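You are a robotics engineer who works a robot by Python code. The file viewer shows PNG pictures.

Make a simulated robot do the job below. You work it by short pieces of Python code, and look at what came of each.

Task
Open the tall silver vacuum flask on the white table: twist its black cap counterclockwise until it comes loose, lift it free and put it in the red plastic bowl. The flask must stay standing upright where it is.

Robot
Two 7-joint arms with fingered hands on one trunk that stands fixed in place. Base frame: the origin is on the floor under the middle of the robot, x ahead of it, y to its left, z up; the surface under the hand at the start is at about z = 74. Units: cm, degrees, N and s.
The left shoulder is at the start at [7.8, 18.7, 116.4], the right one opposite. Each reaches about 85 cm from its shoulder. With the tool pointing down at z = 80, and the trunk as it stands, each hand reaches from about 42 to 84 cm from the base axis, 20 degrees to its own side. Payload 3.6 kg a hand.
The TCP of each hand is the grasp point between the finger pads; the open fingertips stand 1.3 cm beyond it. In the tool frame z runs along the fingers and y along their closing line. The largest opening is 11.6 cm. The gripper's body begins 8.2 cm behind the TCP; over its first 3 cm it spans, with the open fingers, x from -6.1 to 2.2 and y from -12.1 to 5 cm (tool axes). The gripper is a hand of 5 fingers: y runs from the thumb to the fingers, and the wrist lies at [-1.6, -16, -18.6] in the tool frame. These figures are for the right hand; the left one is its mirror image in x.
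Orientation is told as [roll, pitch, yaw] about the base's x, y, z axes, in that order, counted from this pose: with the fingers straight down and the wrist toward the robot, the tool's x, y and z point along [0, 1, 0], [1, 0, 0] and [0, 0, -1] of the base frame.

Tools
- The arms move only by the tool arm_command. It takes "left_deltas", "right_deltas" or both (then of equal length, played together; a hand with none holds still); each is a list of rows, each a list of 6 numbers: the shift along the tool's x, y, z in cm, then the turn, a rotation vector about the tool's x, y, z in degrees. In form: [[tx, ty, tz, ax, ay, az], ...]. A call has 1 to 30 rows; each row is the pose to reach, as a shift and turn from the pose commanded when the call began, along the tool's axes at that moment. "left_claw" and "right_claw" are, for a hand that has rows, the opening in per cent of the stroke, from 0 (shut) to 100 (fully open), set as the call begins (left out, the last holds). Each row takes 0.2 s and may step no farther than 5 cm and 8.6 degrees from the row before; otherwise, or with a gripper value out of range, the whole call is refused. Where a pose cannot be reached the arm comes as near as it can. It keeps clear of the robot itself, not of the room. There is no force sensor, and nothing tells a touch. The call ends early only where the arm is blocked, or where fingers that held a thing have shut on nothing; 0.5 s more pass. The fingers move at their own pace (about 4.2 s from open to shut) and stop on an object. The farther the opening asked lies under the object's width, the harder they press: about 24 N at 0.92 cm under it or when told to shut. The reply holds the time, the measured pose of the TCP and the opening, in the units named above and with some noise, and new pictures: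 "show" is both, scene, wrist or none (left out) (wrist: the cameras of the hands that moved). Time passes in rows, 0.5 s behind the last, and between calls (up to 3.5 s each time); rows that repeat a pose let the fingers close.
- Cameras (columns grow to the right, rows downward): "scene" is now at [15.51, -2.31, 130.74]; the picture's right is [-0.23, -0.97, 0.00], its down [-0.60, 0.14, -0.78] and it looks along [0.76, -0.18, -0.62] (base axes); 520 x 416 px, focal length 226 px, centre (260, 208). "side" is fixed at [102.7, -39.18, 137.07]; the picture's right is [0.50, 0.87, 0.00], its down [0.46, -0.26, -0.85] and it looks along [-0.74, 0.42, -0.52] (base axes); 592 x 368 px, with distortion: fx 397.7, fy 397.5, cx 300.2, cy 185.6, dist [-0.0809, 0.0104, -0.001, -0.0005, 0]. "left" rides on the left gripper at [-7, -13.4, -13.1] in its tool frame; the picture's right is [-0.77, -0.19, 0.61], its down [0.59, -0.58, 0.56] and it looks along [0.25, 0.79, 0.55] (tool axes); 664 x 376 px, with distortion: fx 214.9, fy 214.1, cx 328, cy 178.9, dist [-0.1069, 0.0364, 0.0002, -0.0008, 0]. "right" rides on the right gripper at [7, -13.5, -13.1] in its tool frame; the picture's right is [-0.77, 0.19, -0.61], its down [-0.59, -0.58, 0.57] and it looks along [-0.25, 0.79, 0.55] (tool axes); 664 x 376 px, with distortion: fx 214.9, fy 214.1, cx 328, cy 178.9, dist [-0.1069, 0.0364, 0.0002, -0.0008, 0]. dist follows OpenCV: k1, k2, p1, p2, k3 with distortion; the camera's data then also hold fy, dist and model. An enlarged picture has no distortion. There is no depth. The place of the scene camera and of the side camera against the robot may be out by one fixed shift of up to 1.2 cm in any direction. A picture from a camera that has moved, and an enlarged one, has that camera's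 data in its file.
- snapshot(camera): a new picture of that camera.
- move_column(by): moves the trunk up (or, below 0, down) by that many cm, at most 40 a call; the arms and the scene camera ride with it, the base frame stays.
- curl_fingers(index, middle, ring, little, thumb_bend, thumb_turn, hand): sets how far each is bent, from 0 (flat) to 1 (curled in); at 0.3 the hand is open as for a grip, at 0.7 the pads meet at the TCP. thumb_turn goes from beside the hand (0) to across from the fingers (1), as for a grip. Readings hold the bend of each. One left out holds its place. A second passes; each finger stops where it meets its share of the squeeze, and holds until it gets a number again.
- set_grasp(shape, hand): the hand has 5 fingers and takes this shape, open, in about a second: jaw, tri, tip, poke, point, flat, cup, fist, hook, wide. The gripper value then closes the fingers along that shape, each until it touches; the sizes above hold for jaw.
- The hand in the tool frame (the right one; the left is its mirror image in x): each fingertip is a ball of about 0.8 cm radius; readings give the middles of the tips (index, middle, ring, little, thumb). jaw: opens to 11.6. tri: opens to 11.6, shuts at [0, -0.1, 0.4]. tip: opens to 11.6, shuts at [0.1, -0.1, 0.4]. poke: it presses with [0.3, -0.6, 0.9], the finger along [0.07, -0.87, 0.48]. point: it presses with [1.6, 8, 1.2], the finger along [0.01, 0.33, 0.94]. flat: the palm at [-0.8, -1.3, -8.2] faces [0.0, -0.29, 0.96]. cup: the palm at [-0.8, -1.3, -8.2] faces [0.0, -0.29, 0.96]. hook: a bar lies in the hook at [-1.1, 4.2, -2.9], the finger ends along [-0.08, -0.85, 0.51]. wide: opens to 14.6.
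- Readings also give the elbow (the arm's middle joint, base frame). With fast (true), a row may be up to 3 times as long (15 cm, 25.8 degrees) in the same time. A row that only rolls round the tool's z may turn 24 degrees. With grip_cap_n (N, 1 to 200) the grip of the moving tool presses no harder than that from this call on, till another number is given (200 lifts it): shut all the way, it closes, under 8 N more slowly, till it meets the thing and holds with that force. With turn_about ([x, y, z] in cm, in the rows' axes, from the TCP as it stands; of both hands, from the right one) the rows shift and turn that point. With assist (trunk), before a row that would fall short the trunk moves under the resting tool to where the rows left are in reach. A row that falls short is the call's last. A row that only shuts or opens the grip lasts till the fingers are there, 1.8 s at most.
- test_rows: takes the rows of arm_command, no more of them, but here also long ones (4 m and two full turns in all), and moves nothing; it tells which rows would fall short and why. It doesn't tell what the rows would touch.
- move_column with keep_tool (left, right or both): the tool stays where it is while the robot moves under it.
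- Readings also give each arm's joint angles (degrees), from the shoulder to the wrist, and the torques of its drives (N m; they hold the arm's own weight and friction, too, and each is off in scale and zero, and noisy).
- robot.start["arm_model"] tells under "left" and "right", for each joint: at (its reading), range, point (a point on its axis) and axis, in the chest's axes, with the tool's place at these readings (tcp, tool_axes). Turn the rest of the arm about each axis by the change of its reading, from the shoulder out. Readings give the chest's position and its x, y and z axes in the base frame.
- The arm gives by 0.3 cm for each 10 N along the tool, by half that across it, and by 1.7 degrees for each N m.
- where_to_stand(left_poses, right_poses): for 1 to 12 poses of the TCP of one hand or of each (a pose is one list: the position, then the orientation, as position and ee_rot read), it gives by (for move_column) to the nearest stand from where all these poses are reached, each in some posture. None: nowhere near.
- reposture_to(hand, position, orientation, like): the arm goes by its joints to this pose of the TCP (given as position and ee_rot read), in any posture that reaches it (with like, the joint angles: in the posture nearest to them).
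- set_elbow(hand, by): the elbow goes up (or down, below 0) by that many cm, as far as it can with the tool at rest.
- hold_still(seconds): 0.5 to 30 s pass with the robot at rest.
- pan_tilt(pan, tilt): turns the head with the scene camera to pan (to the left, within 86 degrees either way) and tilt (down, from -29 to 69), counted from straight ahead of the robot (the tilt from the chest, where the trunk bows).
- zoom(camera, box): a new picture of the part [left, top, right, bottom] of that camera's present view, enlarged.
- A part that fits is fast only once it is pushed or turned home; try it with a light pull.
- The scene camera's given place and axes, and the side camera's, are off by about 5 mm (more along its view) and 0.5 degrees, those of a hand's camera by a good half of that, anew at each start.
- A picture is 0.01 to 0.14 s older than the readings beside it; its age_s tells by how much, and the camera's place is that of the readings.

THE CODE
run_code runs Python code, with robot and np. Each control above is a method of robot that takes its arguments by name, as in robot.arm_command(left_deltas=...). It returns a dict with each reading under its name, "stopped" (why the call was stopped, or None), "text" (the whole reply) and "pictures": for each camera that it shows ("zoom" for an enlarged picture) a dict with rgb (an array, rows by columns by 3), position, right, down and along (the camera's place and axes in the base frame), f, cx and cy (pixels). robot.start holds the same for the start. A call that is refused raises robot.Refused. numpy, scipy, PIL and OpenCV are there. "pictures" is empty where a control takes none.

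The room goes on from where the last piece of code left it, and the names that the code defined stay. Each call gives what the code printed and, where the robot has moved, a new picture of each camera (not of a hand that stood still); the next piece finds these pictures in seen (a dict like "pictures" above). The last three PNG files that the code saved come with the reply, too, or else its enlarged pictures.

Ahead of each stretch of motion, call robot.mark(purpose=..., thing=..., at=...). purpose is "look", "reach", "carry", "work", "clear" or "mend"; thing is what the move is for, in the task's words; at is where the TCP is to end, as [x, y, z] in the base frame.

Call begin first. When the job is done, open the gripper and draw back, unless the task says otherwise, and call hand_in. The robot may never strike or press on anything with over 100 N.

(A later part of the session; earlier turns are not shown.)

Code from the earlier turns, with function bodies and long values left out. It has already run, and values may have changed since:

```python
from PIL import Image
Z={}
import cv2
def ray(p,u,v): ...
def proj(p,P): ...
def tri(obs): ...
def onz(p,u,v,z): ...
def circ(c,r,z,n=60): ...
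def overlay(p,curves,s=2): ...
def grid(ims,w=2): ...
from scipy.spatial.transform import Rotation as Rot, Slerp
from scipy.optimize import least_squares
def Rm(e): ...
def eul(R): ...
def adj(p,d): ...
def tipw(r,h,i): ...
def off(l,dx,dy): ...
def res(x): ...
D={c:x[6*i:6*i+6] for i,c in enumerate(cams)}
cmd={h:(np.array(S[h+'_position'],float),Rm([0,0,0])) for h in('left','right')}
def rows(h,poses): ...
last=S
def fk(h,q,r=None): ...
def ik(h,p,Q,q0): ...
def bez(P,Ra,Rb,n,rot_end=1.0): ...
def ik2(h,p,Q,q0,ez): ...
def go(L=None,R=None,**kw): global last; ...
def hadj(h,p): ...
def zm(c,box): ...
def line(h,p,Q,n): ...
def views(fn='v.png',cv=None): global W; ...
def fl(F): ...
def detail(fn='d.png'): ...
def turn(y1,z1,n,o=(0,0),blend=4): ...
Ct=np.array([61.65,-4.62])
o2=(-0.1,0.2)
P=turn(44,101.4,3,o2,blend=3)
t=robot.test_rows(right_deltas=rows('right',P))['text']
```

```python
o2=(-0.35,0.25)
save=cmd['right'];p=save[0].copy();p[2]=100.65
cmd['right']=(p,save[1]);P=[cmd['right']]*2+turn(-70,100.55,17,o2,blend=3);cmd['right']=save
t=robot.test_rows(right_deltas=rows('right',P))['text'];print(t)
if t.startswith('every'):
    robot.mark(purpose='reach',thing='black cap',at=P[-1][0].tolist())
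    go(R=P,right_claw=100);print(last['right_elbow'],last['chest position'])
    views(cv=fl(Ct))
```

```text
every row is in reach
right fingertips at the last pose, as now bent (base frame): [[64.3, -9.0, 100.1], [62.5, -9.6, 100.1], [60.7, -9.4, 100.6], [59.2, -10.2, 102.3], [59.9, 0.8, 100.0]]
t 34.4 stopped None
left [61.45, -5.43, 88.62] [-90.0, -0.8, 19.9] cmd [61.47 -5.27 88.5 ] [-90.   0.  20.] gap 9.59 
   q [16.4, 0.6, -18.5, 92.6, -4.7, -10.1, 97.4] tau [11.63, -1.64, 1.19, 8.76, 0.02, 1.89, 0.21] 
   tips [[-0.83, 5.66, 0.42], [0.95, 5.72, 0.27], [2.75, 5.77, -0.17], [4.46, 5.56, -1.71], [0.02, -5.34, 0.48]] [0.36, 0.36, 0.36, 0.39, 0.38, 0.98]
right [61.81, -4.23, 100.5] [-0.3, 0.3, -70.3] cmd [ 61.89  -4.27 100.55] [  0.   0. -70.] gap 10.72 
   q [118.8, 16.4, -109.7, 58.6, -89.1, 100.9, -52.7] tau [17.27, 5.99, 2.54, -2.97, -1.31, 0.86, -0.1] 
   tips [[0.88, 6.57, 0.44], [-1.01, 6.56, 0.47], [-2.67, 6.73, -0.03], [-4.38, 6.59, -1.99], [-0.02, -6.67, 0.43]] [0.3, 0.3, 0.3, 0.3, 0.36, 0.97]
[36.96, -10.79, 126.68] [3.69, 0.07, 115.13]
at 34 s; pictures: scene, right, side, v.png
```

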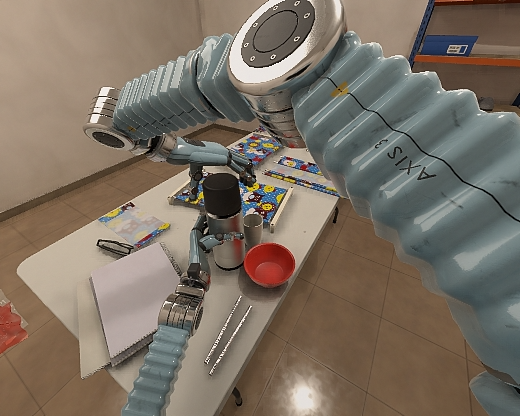

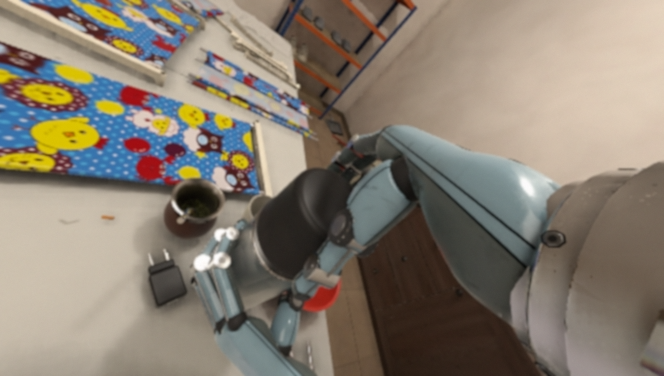

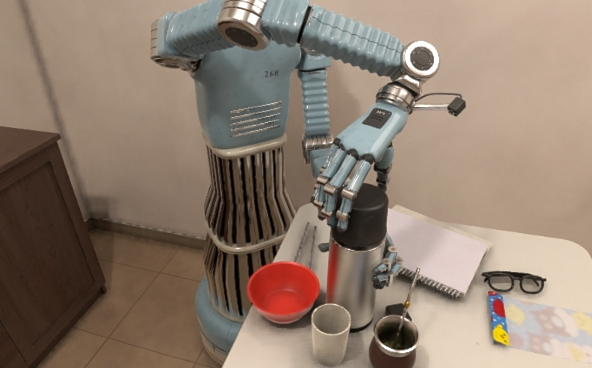

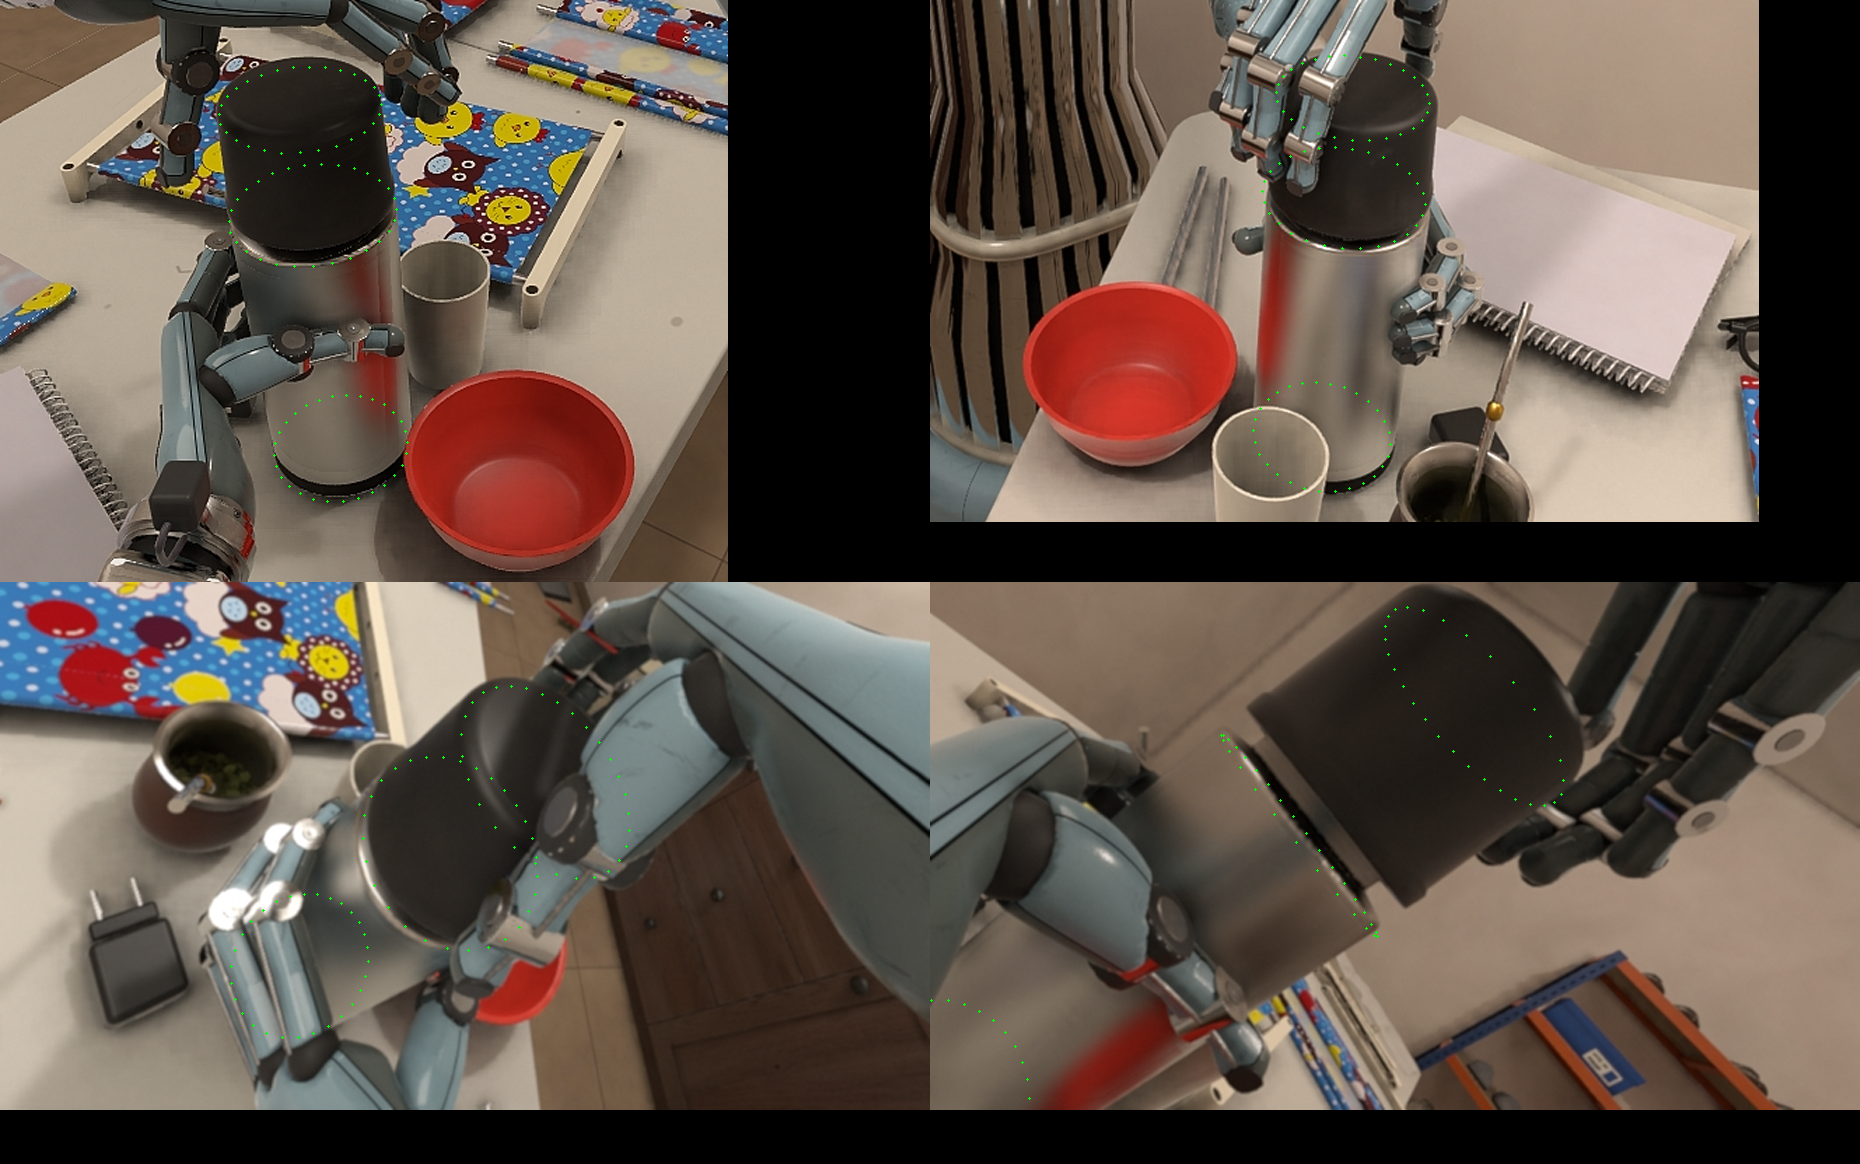

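```python
go(R=[cmd['right']],right_claw=54)
o2=(-0.12,0.35)
P=turn(30,101.15,16,o2)
t=robot.test_rows(right_deltas=rows('right',P))['text'];print(t)
if t.startswith('every') and 8.5<last['right_finger_gap']<9.8:
    robot.mark(purpose='work',thing='black cap',at=P[-1][0].tolist())
    go(R=P);print(last['right_elbow'],last['chest position'])
    views(cv=fl(Ct));d6=detail()
```

```text
t 37.5 stopped None
left [61.43, -5.45, 88.62] [-89.8, -0.5, 19.8] cmd [61.47 -5.27 88.5 ] [-90.   0.  20.] gap 9.59 
   q [16.4, 0.6, -18.5, 92.7, -4.7, -10.6, 97.4] tau [11.5, -1.78, 0.98, 8.2, -0.08, 1.88, 0.17] 
   tips [[-0.83, 5.66, 0.42], [0.95, 5.69, 0.32], [2.75, 5.77, -0.17], [4.46, 5.56, -1.71], [0.02, -5.34, 0.48]] [0.36, 0.36, 0.36, 0.39, 0.38, 0.99]
right [61.71, -4.04, 100.58] [0.0, 0.6, -70.0] cmd [ 61.89  -4.27 100.55] [  0.   0. -70.] gap 9.49 
   q [119.0, 16.7, -109.6, 59.2, -89.0, 100.7, -52.5] tau [16.48, 6.76, 1.91, -3.19, -1.69, 0.85, -0.13] 
   tips [[0.89, 5.55, 0.44], [-1.0, 5.6, 0.44], [-2.77, 4.8, 0.09], [-4.39, 5.0, -1.58], [-0.1, -5.46, 0.42]] [0.37, 0.37, 0.43, 0.43, 0.38, 0.99]
every row is in reach
right fingertips at the last pose, as now bent (base frame): [[65.4, -1.1, 100.8], [66.4, -2.8, 100.8], [66.6, -4.6, 101.2], [67.7, -6.0, 102.9], [56.3, -7.5, 100.8]]
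t 41.2 stopped None
left [61.44, -5.45, 88.69] [-89.9, -0.7, 20.1] cmd [61.47 -5.27 88.5 ] [-90.   0.  20.] gap 9.59 
   q [16.1, 0.4, -18.3, 93.0, -4.9, -10.6, 97.3] tau [12.15, -2.35, 0.19, 7.75, -0.18, 1.5, 0.01] 
   tips [[-0.87, 5.69, 0.4], [0.95, 5.69, 0.32], [2.75, 5.77, -0.17], [4.46, 5.56, -1.71], [0.02, -5.34, 0.48]] [0.36, 0.36, 0.36, 0.39, 0.37, 0.99]
right [61.28, -4.83, 101.05] [0.1, 0.3, 30.1] cmd [ 61.29  -4.69 101.15] [ 0.  0. 30.] gap 9.28 
   q [123.6, 60.8, -119.3, 106.0, -111.0, 23.5, -118.7] tau [15.53, 0.18, 7.68, -1.41, -0.36, -1.32, -0.08] 
   tips [[0.91, 5.69, 0.4], [-0.97, 5.73, 0.38], [-2.74, 4.95, -0.13], [-4.39, 5.0, -1.58], [0.03, -5.24, 0.44]] [0.36, 0.36, 0.42, 0.43, 0.39, 0.99]
[30.65, -33.52, 132.42] [3.69, 0.06, 115.09]
at 41 s; pictures: scene, right, side, v.png, d.png
```

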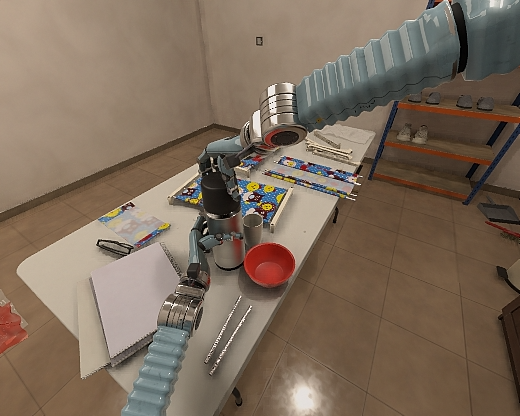

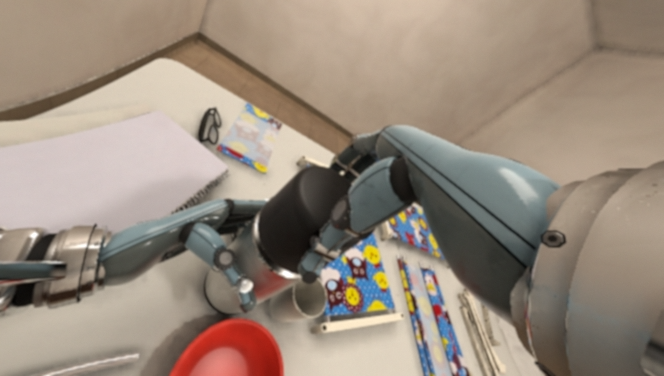

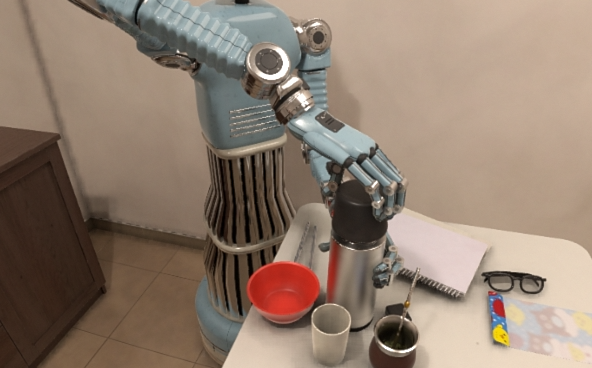

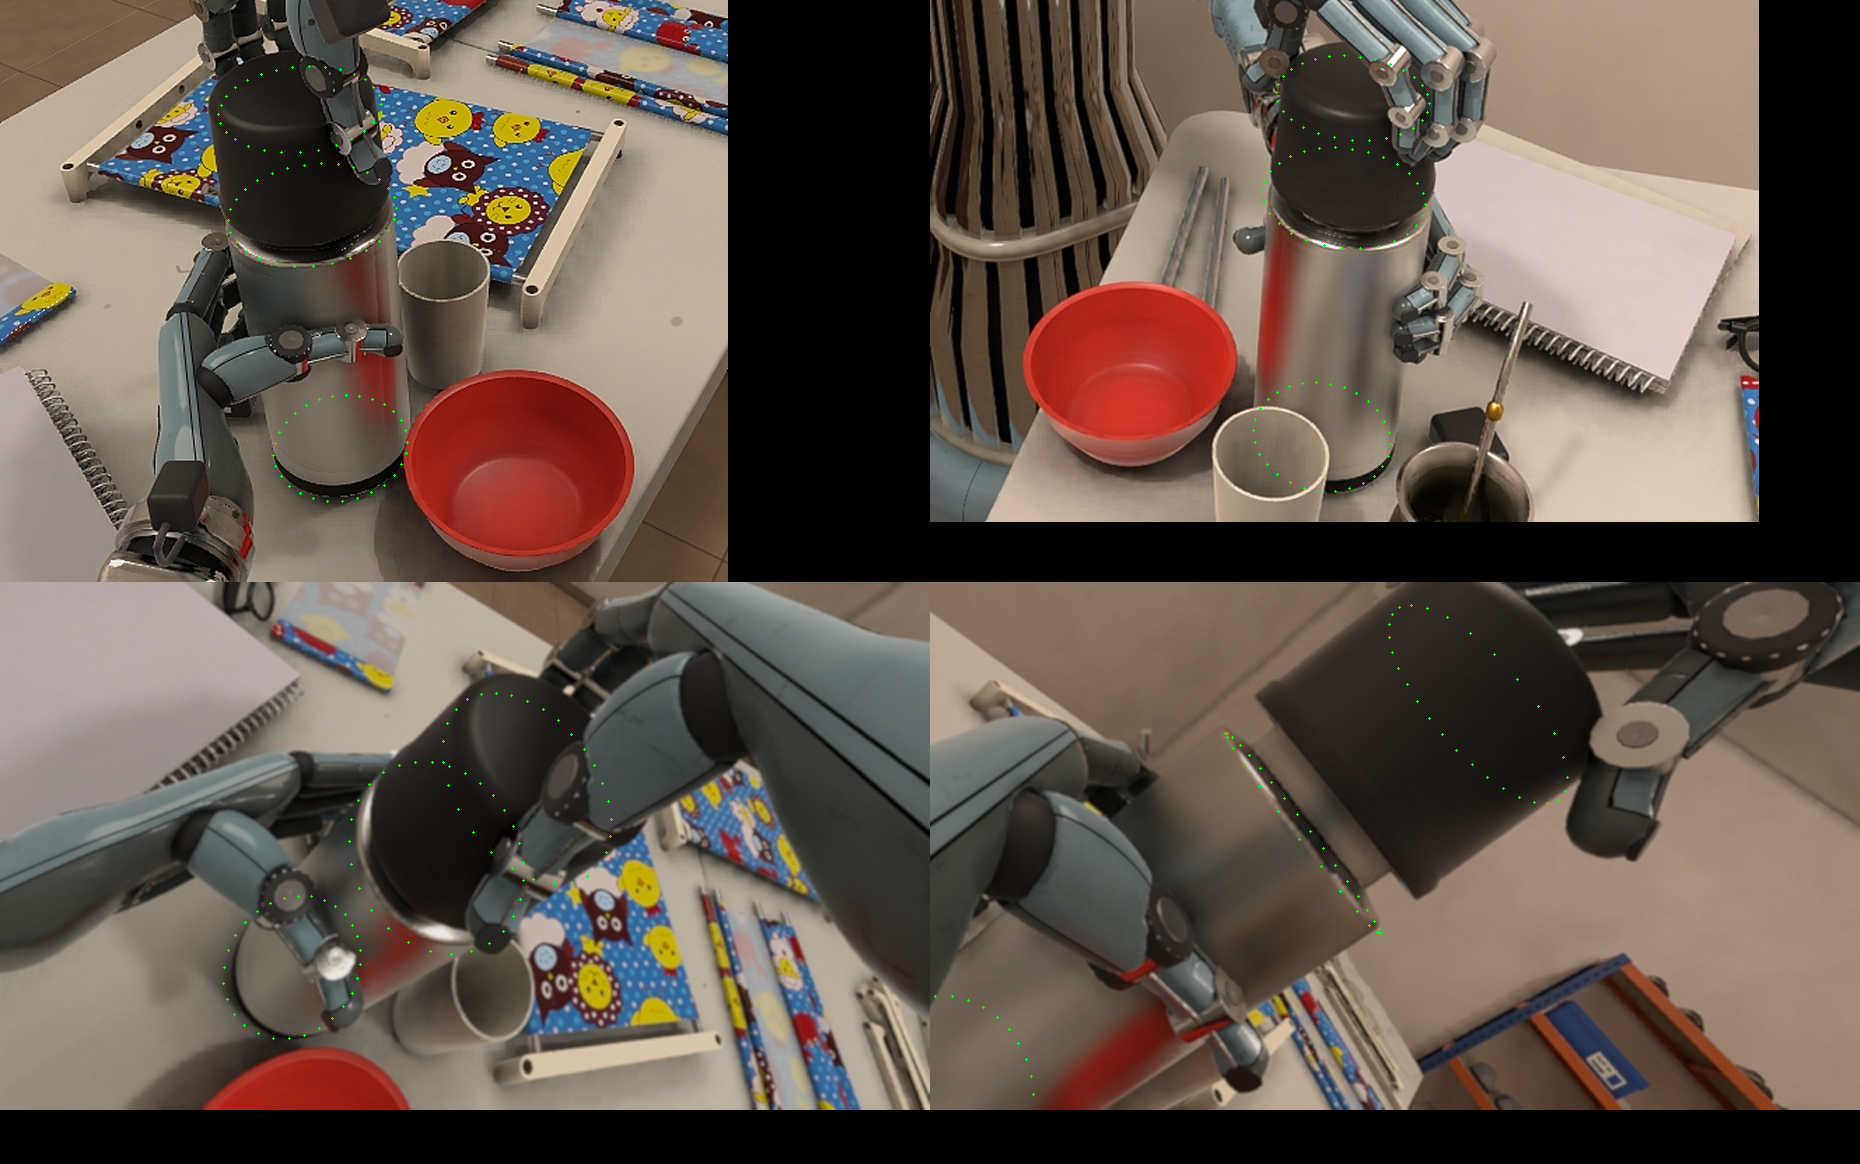

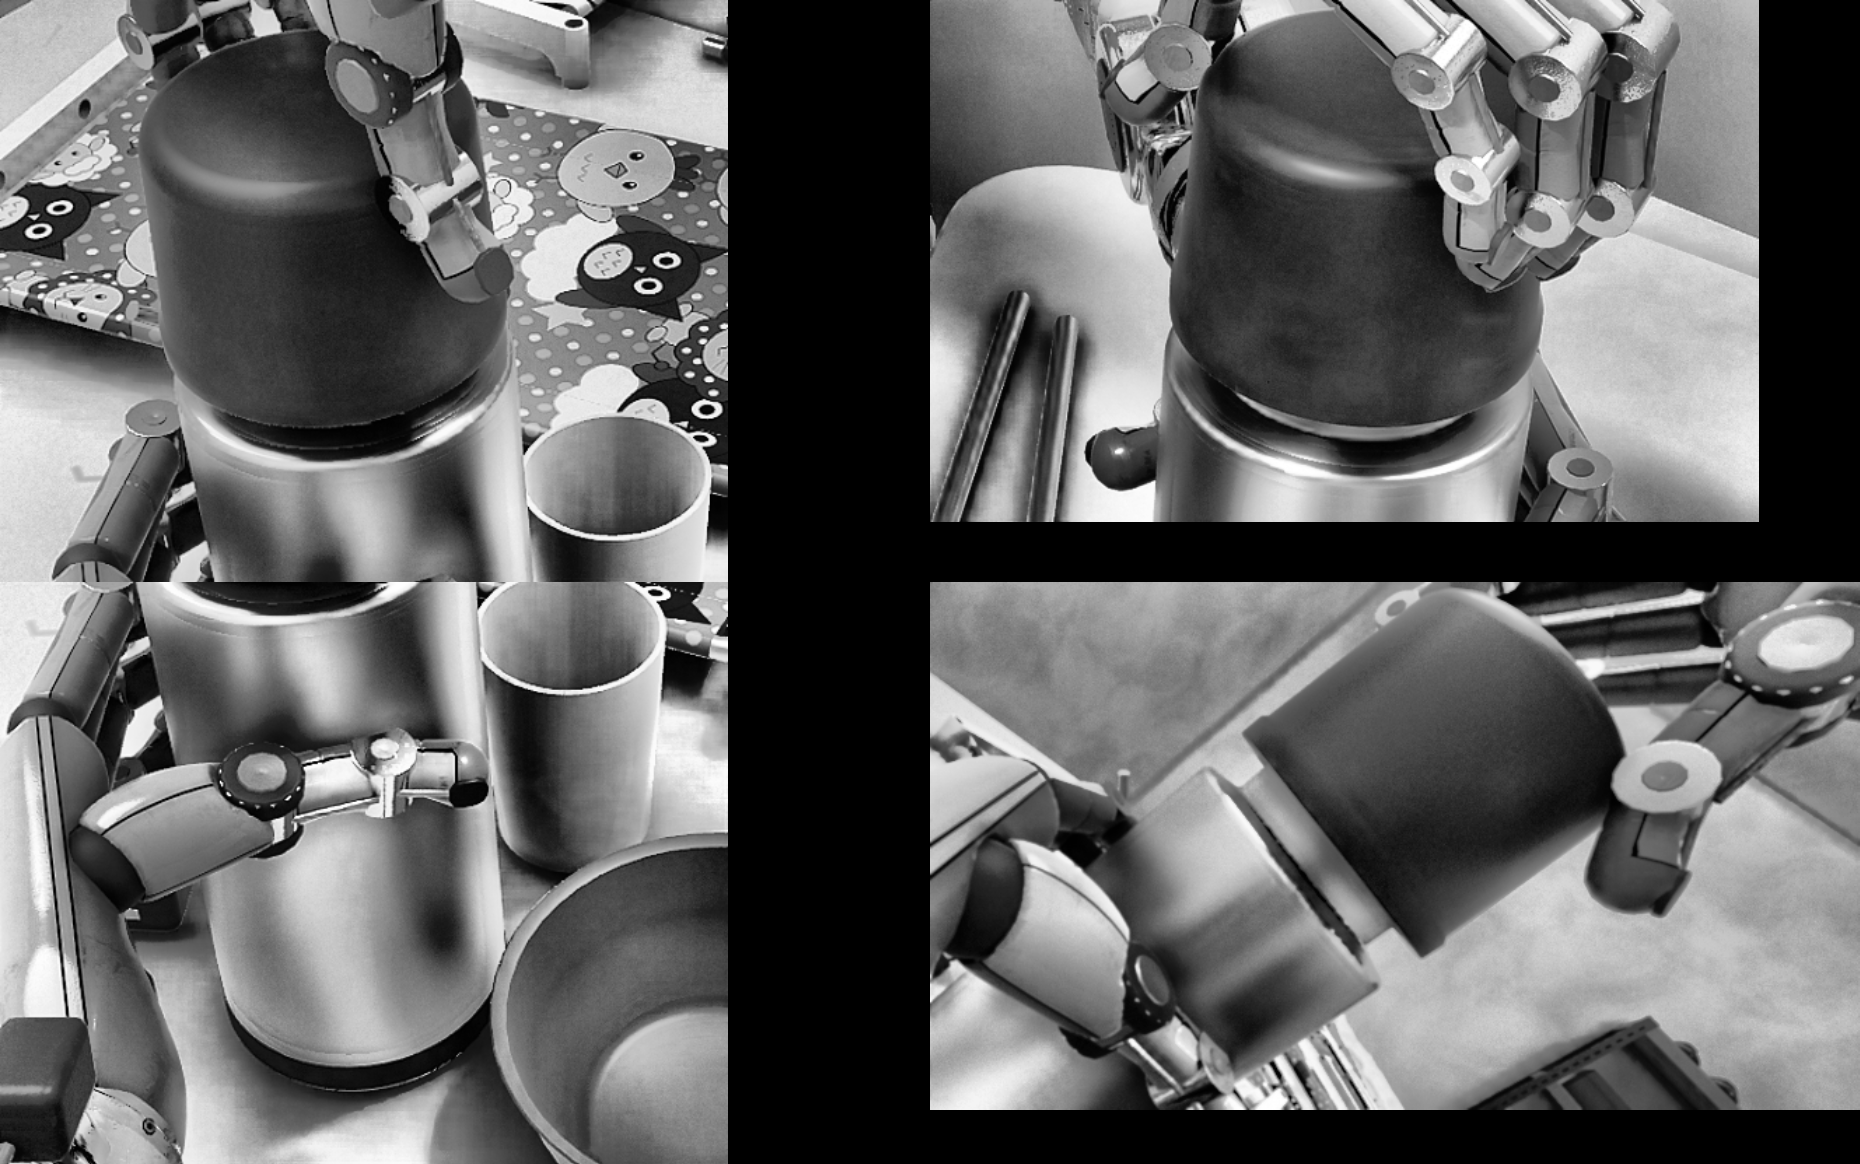

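```python
p=cmd['right'][0]+[0,-0.15,7.0]
robot.mark(purpose='carry',thing='black cap',at=p.tolist())
go(R=line('right',p,cmd['right'][1],8))
W={'scene':zm('scene',[150,120,330,290]),'side':zm('side',[230,120,480,340]),'right':zm('right',[140,130,440,370]),'left':zm('left',[290,0,640,260])}
Image.fromarray(grid([cv2.resize(W[k]['rgb'],None,fx=1.5,fy=1.5) for k in W])).save('v.png')
```

```text
t 43.3 stopped None
left [61.41, -5.52, 88.61] [-89.8, -0.8, 20.0] cmd [61.47 -5.27 88.5 ] [-90.   0.  20.] gap 9.6 
   q [16.3, 0.5, -18.4, 92.9, -4.8, -10.6, 97.3] tau [11.69, -2.03, 0.45, 8.57, -0.09, 1.69, 0.18] 
   tips [[-0.87, 5.69, 0.4], [1.0, 5.72, 0.36], [2.87, 5.86, -0.19], [4.46, 5.56, -1.71], [0.02, -5.34, 0.48]] [0.36, 0.36, 0.36, 0.39, 0.37, 0.99]
right [61.19, -4.66, 108.22] [0.1, 0.3, 30.1] cmd [ 61.29  -4.84 108.15] [ 0.  0. 30.] gap 9.09 
   q [132.3, 62.4, -119.8, 103.1, -88.1, 26.5, -137.3] tau [14.01, 0.91, 6.69, -3.8, -0.35, -1.05, -0.21] 
   tips [[0.91, 5.69, 0.4], [-0.97, 5.73, 0.38], [-2.86, 4.95, -0.11], [-4.39, 5.0, -1.58], [0.01, -5.23, 0.41]] [0.36, 0.36, 0.42, 0.43, 0.4, 0.99]
at 43 s; pictures: scene, right, side, v.png
```

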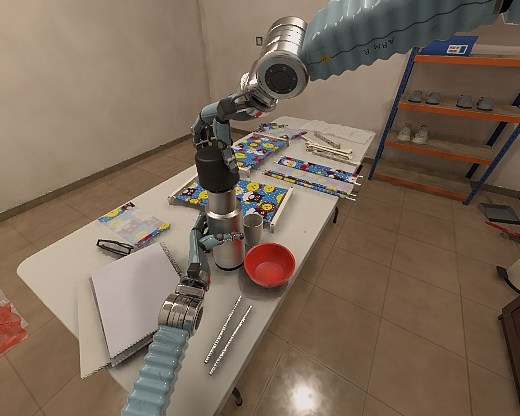

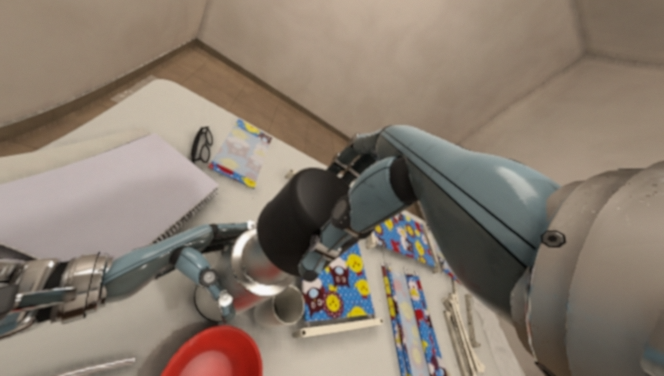

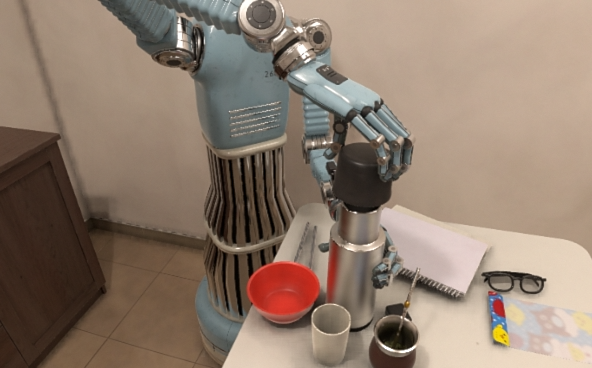

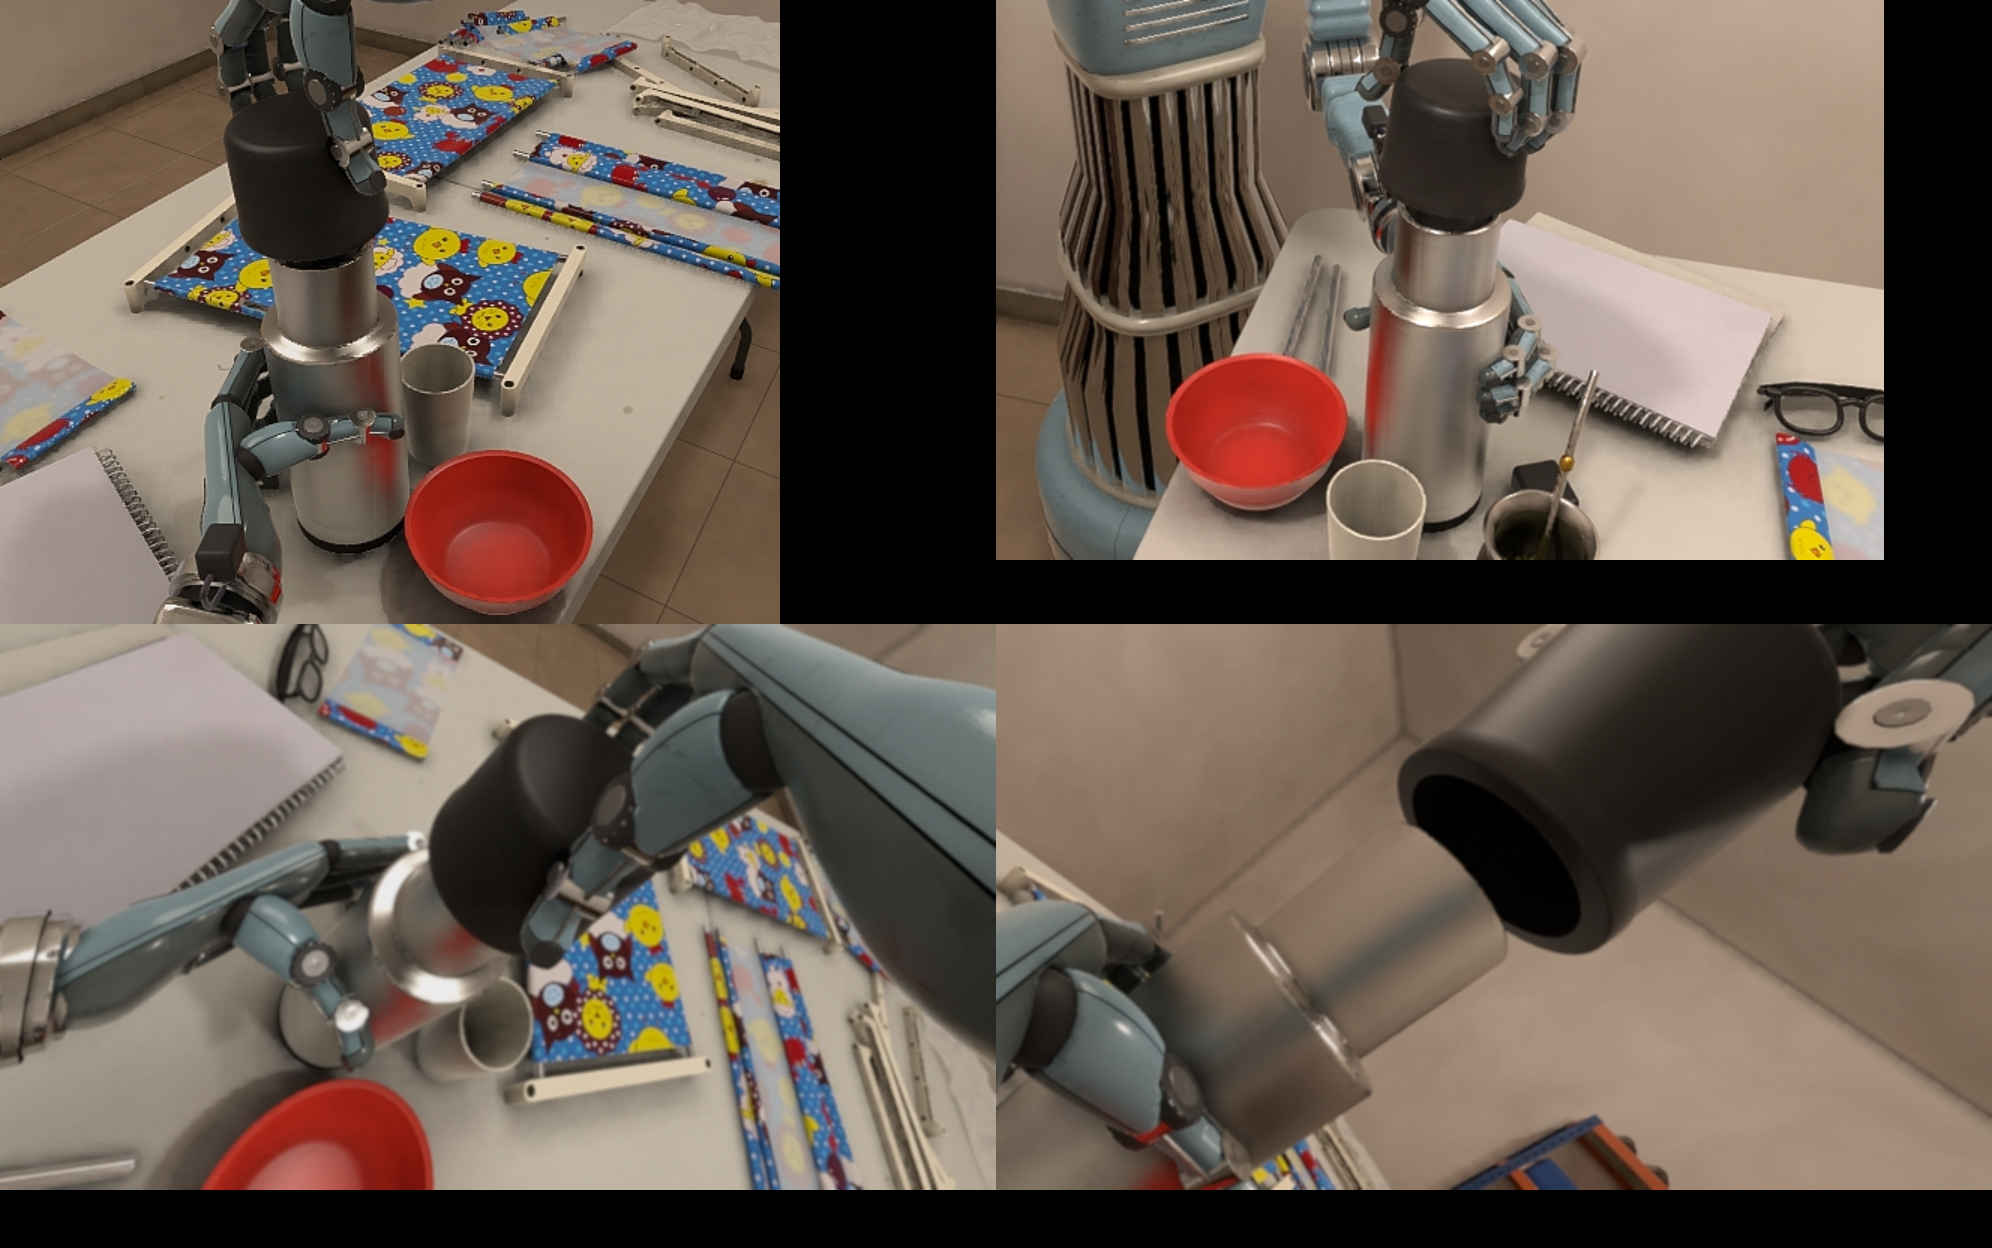

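```python
Bz={'scene':zm('scene',[232,235,308,296]),'side':zm('side',[228,255,338,330])}
Cz={'scene':zm('scene',[175,132,260,200]),'side':zm('side',[300,135,430,217])}
Image.fromarray(grid([Bz['scene']['rgb'],Bz['side']['rgb'],Cz['scene']['rgb'],Cz['side']['rgb']])).save('a.png')
# cap silhouette fit from the last views
obs=[(adj(W['scene'],D['scene']),[(224,145),(228,180),(235,215),(250,248),(300,264),(350,253),(380,232),(388,208),(240,110),(275,95)],(0,0)),
(adj(W['side'],D['side']),[(1395,85),(1388,130),(1381,170),(1395,203),(1450,219),(1505,210),(1524,182),(1420,63),(1455,58)],(996,0)),
(hadj('right',W['right']),[(560,715),(515,730),(485,768),(445,805),(429,850),(445,905),(490,945),(600,727)],(0,624)),
(hadj('left',W['left']),[(1398,780),(1420,747),(1500,680),(1550,635),(1580,953),(1610,938),(1700,850),(1780,790),(1530,942),(1838,680)],(996,624))]
prof=np.array([(0,4.3),(0.25,4.6),(0.7,4.6),(0.9,4.48),(6.3,4.2),(6.8,3.95),(7.05,3.4)])
def cappts(x):
    Q=Rot.from_rotvec([x[3],x[4],0],degrees=True).as_matrix()
    return np.vstack([circ([0,0],r,h,48) for h,r in prof])@Q.T+x[:3]
def f(x):
    r=[]
    for p,l,o in obs:
        uv=proj(p,cappts(x));from scipy.spatial import ConvexHull
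        E=ConvexHull(uv).equations;d=np.dot(x[:3]+[0,0,3]-p['position'],p['along'])
        for q in l:
            q=(np.array(q)-o)/1.5;r.append((E[:,:2]@q+E[:,2]).max()*d/p['f'])
    return r
s=least_squares(f,[61.6,-4.6,103.3,0.1,0.1]);print(s.x,np.std(s.fun))
Qh=Rm(last['right_ee_rot']);ph=np.array(last['right_position'])
ax=Rot.from_rotvec([s.x[3],s.x[4],0],degrees=True).apply([0,0,1])
cb=Qh.T@(s.x[:3]-ph);ca=Qh.T@ax;print('cap bottom in tool',cb,'axis',ca)
```

```text
[ 61.64  -4.43 102.63  -3.57  -1.26] 0.2302262504813968
cap bottom in tool [-0.03  0.53  5.59] axis [ 0.07  0.01 -1.  ]
at 43 s; pictures: a.png
```

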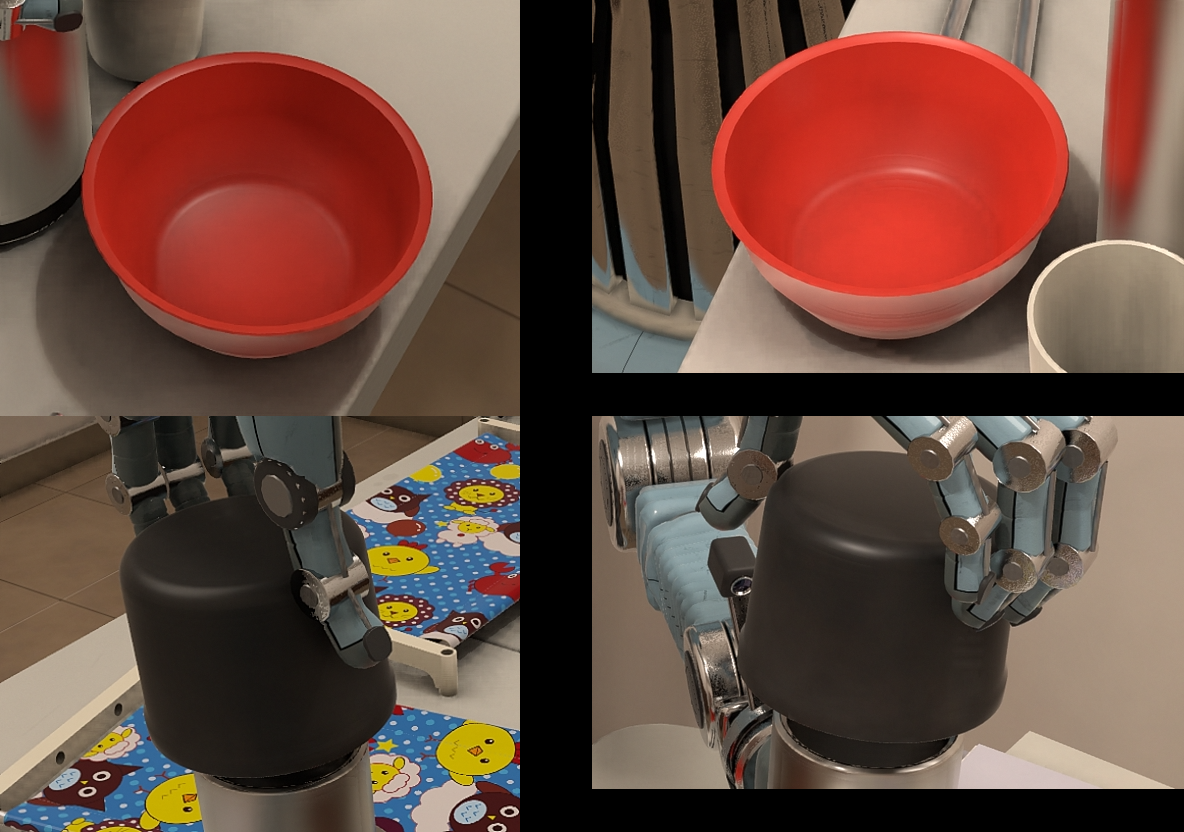

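```python
def cappts(x):
    rb,rt,h=x[5:8]
    pr=[(0,rb-.3),(0.25,rb),(0.7,rb),(0.9,rb-.12),(h-.8,rt),(h-.25,rt-.25),(h,rt-.8)]
    Q=Rot.from_rotvec([x[3],x[4],0],degrees=True).as_matrix()
    return np.vstack([circ([0,0],r,hh,48) for hh,r in pr])@Q.T+x[:3]
s=least_squares(f,[61.6,-4.6,103,-3,-1,4.7,4.2,7.2]);print(s.x,np.std(s.fun),np.round(s.fun,1))
ax=Rot.from_rotvec([s.x[3],s.x[4],0],degrees=True).apply([0,0,1])
cb=Qh.T@(s.x[:3]-ph);ca=Qh.T@ax;print('cap bottom in tool',cb,'axis',ca)
def ringfit(l1,l2,g):
    def ff(x):
        r=[]
        for c,l in(('scene',l1),('side',off(l2,592,0))):
            for uv in l:
                o,d=ray(adj(Bz[c],D[c]),*uv);X=o+d*(x[2]-o[2])/d[2];r.append(np.hypot(*(X[:2]-x[:2]))-x[3])
        return r
    s=least_squares(ff,g);return s.x,np.std(s.fun)
print('inner rim',ringfit([(93,190),(258,62),(421,195),(255,325),(140,105),(380,108)],[(723,165),(890,41),(1057,160),(890,286)],[53.7,-15,79.5,6.6]))
print('floor',ringfit([(157,250),(185,203),(252,184),(320,203),(353,255)],[(793,235),(830,186),(897,170),(965,188),(999,235)],[53.7,-15,74.5,4.2]))
print('table spot',onz(adj(Z['scene'],D['scene']),452.5,213,74))
```

```text
[ 61.76  -4.56 102.36  -5.4   -2.11   4.56   4.19   7.51] 0.20184271581327004 [-0.   0.2  0.3  0.1  0.1  0.1  0.1  0.  -0.2 -0.3 -0.1 -0.2 -0.1  0.3  0.2  0.1  0.1 -0.3 -0.2 -0.1 -0.2 -0.4 -0.  -0.2 -0.3 -0.3  0.  -0.2  0.2
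  0.1  0.1  0.   0.2 -0.2 -0.  -0.3  0.5]
cap bottom in tool [-0.21  0.57  5.86] axis [ 0.1   0.01 -0.99]
inner rim (array([ 53.65, -15.02,  79.47,   6.59]), np.float64(0.09139589244774178))
floor (array([ 53.64, -14.99,  74.09,   4.32]), np.float64(0.0954858904381763))
table spot [ 67.66 -31.93  74.  ]
at 43 s; pictures: none, as the robot has not moved
```

```python
ca=np.array([0.085,0.01,-1]);ca/=np.linalg.norm(ca)
Q0=Rm([0,0,-5]);v=Q0@ca;k=np.cross(v,[0,0,1]);QB=Rot.from_rotvec(k).as_matrix()@Q0
Bc=np.array([53.66,-15.02]);cb=np.array([-0.1,0.35,5.5])
PB=np.r_[Bc,75.0]-QB@cb;print(PB,eul(QB))
P=bez([cmd['right'][0],[55,-13.5,111],[51.5,-18.5,109],[52.3,-17.3,96],PB+[0,0,3]],cmd['right'][1],QB,20,0.75)
sph=[((1,5.7,.4),.9),((1,6,-1.7),1.1),((1.3,5.5,-4.9),1.2),((1.5,1.5,-8.9),1.4),((-2.8,5.8,-2),1.1),((-4.5,5,-2),1),((0,-5.3,0),1.1),((.4,-4.6,-4.8),1.6),((1,-4.2,-9),2),((7,-13.5,-13.1),3)]
obst={'flask':(Ct,4.75,95),'neck':(Ct,3.4,101.2),'cup':(np.array([67.6,-12.9]),3.5,84),'lthumb':(np.array([56.6,-7.6]),1.2,89.7),'lcam':(np.array([44.4,2.5]),3,98)}
for p,Q in P:
    pts_=[(p+Q@np.array(c),r) for c,r in sph]+[(p+Q@(cb+[4.7*np.cos(a),4.7*np.sin(a)+.2,0.4*np.cos(a)]),0) for a in np.arange(0,6.28,.3)]
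    print(p,{n:round(min(np.hypot(max(0,np.hypot(*(x[:2]-c))-R_),max(0,x[2]-zt))-r for x,r in pts_),1).item() for n,(c,R_,zt) in obst.items()})
print(robot.test_rows(right_deltas=rows('right',P+[(PB,QB)]))['text'])
```

```text
[ 53.22 -15.35  80.48] [ 4.85 -0.57 -5.02]
[ 60.68  -5.67 108.41] {'flask': 7.5, 'neck': 1.5, 'cup': 19.4, 'lthumb': 13.1, 'lcam': 11.8}
[ 59.91  -6.74 108.7 ] {'flask': 7.8, 'neck': 1.6, 'cup': 19.6, 'lthumb': 13.3, 'lcam': 11.8}
[ 59.02  -7.97 108.96] {'flask': 8.1, 'neck': 1.9, 'cup': 19.8, 'lthumb': 13.5, 'lcam': 11.8}
[ 58.06  -9.3  109.12] {'flask': 8.3, 'neck': 2.1, 'cup': 19.9, 'lthumb': 13.6, 'lcam': 11.9}
[ 57.08 -10.66 109.11] {'flask': 8.3, 'neck': 2.2, 'cup': 19.9, 'lthumb': 13.6, 'lcam': 12.1}
[ 56.12 -11.99 108.87] {'flask': 8.2, 'neck': 2.1, 'cup': 19.7, 'lthumb': 13.4, 'lcam': 12.3}
[ 55.24 -13.22 108.33] {'flask': 7.7, 'neck': 2.6, 'cup': 19.3, 'lthumb': 12.9, 'lcam': 12.4}
[ 54.46 -14.3  107.45] {'flask': 7.2, 'neck': 3.5, 'cup': 18.6, 'lthumb': 12.1, 'lcam': 12.5}
[ 53.8  -15.2  106.21] {'flask': 6.5, 'neck': 4.6, 'cup': 17.5, 'lthumb': 11.0, 'lcam': 12.7}
[ 53.29 -15.9  104.6 ] {'flask': 5.7, 'neck': 5.4, 'cup': 16.2, 'lthumb': 9.7, 'lcam': 12.8}
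[ 52.93 -16.38 102.67] {'flask': 5.1, 'neck': 6.0, 'cup': 14.6, 'lthumb': 8.1, 'lcam': 13.0}
[ 52.7  -16.66 100.45] {'flask': 4.9, 'neck': 6.3, 'cup': 12.8, 'lthumb': 6.3, 'lcam': 13.2}
[ 52.59 -16.76  98.04] {'flask': 5.1, 'neck': 6.4, 'cup': 10.9, 'lthumb': 4.6, 'lcam': 13.2}
[ 52.59 -16.71  95.52] {'flask': 5.0, 'neck': 6.4, 'cup': 9.0, 'lthumb': 3.5, 'lcam': 12.0}
[ 52.65 -16.54  92.98] {'flask': 4.9, 'neck': 6.2, 'cup': 7.4, 'lthumb': 3.3, 'lcam': 10.1}
[ 52.76 -16.31  90.55] {'flask': 4.6, 'neck': 6.0, 'cup': 6.5, 'lthumb': 3.1, 'lcam': 8.4}
[ 52.89 -16.04  88.3 ] {'flask': 4.3, 'neck': 5.7, 'cup': 6.2, 'lthumb': 2.8, 'lcam': 7.1}
[ 53.02 -15.77  86.33] {'flask': 4.0, 'neck': 5.4, 'cup': 5.1, 'lthumb': 2.5, 'lcam': 6.3}
[ 53.14 -15.54  84.71] {'flask': 3.8, 'neck': 5.1, 'cup': 4.6, 'lthumb': 2.2, 'lcam': 5.8}
[ 53.22 -15.35  83.48] {'flask': 3.6, 'neck': 4.9, 'cup': 4.2, 'lthumb': 2.0, 'lcam': 5.6}
right hand would fall short: row 21 (row 21: joint 5 at its end (1 is at the shoulder); short by 1.8 cm and 0.0 degrees; another posture of the arm reaches the last pose; with assist the robot looks for a place from which the rows are in reach)
right fingertips at the last pose, as now bent (base frame): [[58.8, -14.9, 80.2], [58.7, -16.8, 80.1], [57.7, -18.5, 80.4], [57.6, -20.3, 81.9], [47.9, -14.8, 80.0]]
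at 43 s; pictures: scene, side
```

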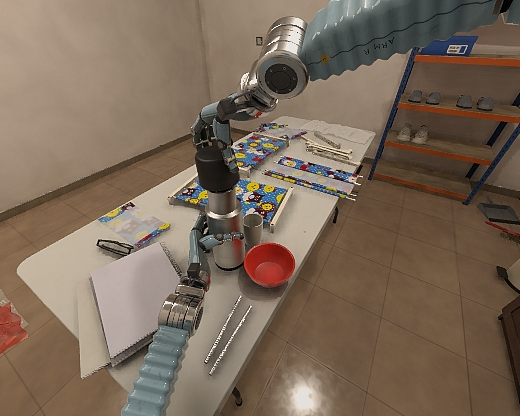

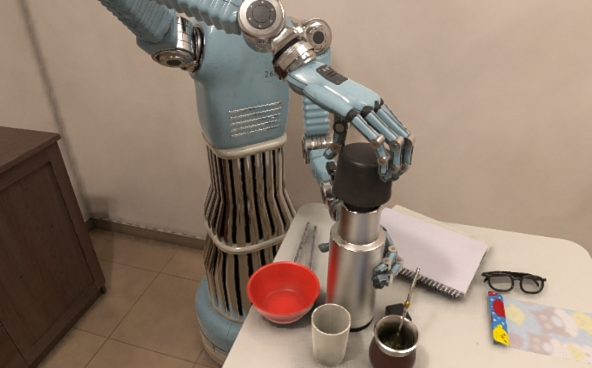

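```python
def plan(yaw,re=0.75,n=20):
    Q0=Rm([0,0,yaw]);k=np.cross(Q0@ca,[0,0,1]);QB=Rot.from_rotvec(k).as_matrix()@Q0
    PB=np.r_[Bc,75.0]-QB@cb
    return bez([cmd['right'][0],[55,-13.5,111],[51.5,-18.5,109],[52.3,-17.3,96],PB+[0,0,3]],cmd['right'][1],QB,n,re),PB,QB
for yaw in(-25,-18,-12,-5,3,10,18):
  for re in (0.5,0.75,1.0):
    P,PB,QB=plan(yaw,re)
    print(yaw,re,robot.test_rows(right_deltas=rows('right',P+[(PB+[0,0,d],QB) for d in(2,1,0,-.7)]))['text'].split('\n')[0][:150])
P,PB,QB=plan(-12)
for ez in (100,105,110,115,119):
    print(ez,ik2('right',PB,QB,np.array([80,60,-80,110,-140,50,-90.]),ez))
```

```text
-25 0.5 every row is in reach
-25 0.75 every row is in reach
-25 1.0 every row is in reach
-18 0.5 every row is in reach
-18 0.75 every row is in reach
-18 1.0 every row is in reach
-12 0.5 every row is in reach
-12 0.75 every row is in reach
-12 1.0 every row is in reach
-5 0.5 right hand would fall short: row 22, 23, 24 (row 22: joint 5 at its end (1 is at the shoulder); short by 0.8 cm and 0.0 degrees; another posture of th
-5 0.75 right hand would fall short: row 22, 23, 24 (row 22: joint 5 at its end (1 is at the shoulder); short by 0.8 cm and 0.0 degrees; another posture of th
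-5 1.0 right hand would fall short: row 22, 23, 24 (row 22: joint 5 at its end (1 is at the shoulder); short by 0.8 cm and 0.0 degrees; another posture of th
3 0.5 every row is in reach
3 0.75 every row is in reach
3 1.0 every row is in reach
10 0.5 every row is in reach
10 0.75 every row is in reach
10 1.0 every row is in reach
18 0.5 every row is in reach
18 0.75 every row is in reach
18 1.0 every row is in reach
100 (array([  40.44,   54.35,  -54.25,  122.17, -170.25,   79.73,  -93.56]), np.float64(3.7300898382417176e-05))
105 (array([  52.52,   59.73,  -69.55,  122.56, -167.62,   77.44,  -81.46]), np.float64(3.652618844392523e-05))
110 (array([  66.62,   62.05,  -86.88,  122.76, -165.79,   74.69,  -69.44]), np.float64(5.210857783528689e-05))
115 (array([  81.79,   60.76, -105.46,  122.65, -164.57,   71.45,  -56.72]), np.float64(8.261482803316888e-05))
119 (array([  93.77,   56.63, -120.44,  122.33, -163.95,   68.38,  -45.25]), np.float64(0.00011608390646167573))
at 43 s; pictures: scene, side
```

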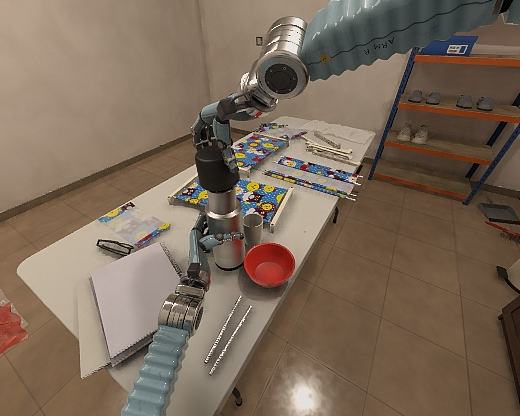

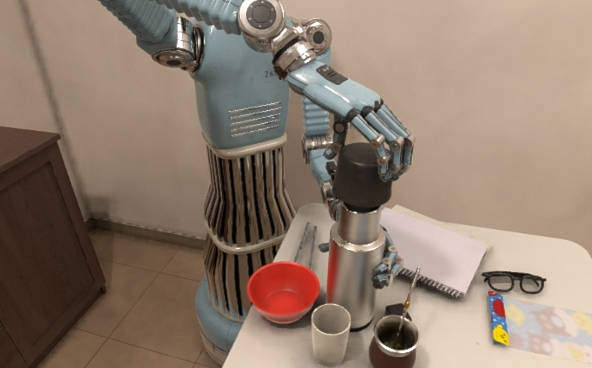

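```python
for yaw in(-25,-18,-10,0,5,10,18):
    P,PB,QB=plan(yaw)
    o=[]
    for Q in (QB,Rm([0,0,yaw])):
        o.append([int(ik2('right',PB,Q,np.array([80,60,-80,110,-150,60,-70.]),ez)[0][4]) for ez in(100,108,115,122)])
    cl={}
    for n,(c,R_,zt) in obst.items():
        cl[n]=round(min(np.hypot(max(0,np.hypot(*((p+Q@np.array(x))[:2]-c))-R_),max(0,(p+Q@np.array(x))[2]-zt))-r for x,r in sph for p,Q in P+[(PB,QB)]),1).item()
    print(yaw,o,cl)
```

```text
-25 [[-170, -161, -155, -150], [-169, -158, -151, -144]] {'flask': 6.4, 'neck': 6.0, 'cup': 5.0, 'lthumb': 5.1, 'lcam': 0.7}
-18 [[-171, -164, -160, -157], [-169, -161, -156, -151]] {'flask': 5.9, 'neck': 6.0, 'cup': 4.5, 'lthumb': 5.0, 'lcam': 2.3}
-10 [[-169, -166, -165, -165], [-169, -164, -161, -159]] {'flask': 5.2, 'neck': 6.0, 'cup': 4.2, 'lthumb': 4.9, 'lcam': 4.3}
0 [[-165, -166, -170, -175], [-166, -165, -166, -169]] {'flask': 4.4, 'neck': 5.7, 'cup': 3.9, 'lthumb': 4.7, 'lcam': 6.9}
5 [[-162, -165, -171, -179], [-163, -164, -168, -173]] {'flask': 3.9, 'neck': 5.3, 'cup': 3.9, 'lthumb': 4.4, 'lcam': 8.2}
10 [[-157, -163, -171, -183], [-160, -163, -169, -177]] {'flask': 3.5, 'neck': 4.8, 'cup': 4.0, 'lthumb': 3.9, 'lcam': 9.5}
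18 [[-148, -156, -170, -191], [-152, -158, -169, -184]] {'flask': 2.8, 'neck': 4.2, 'cup': 4.0, 'lthumb': 3.2, 'lcam': 11.6}
at 43 s; pictures: none, as the robot has not moved
```

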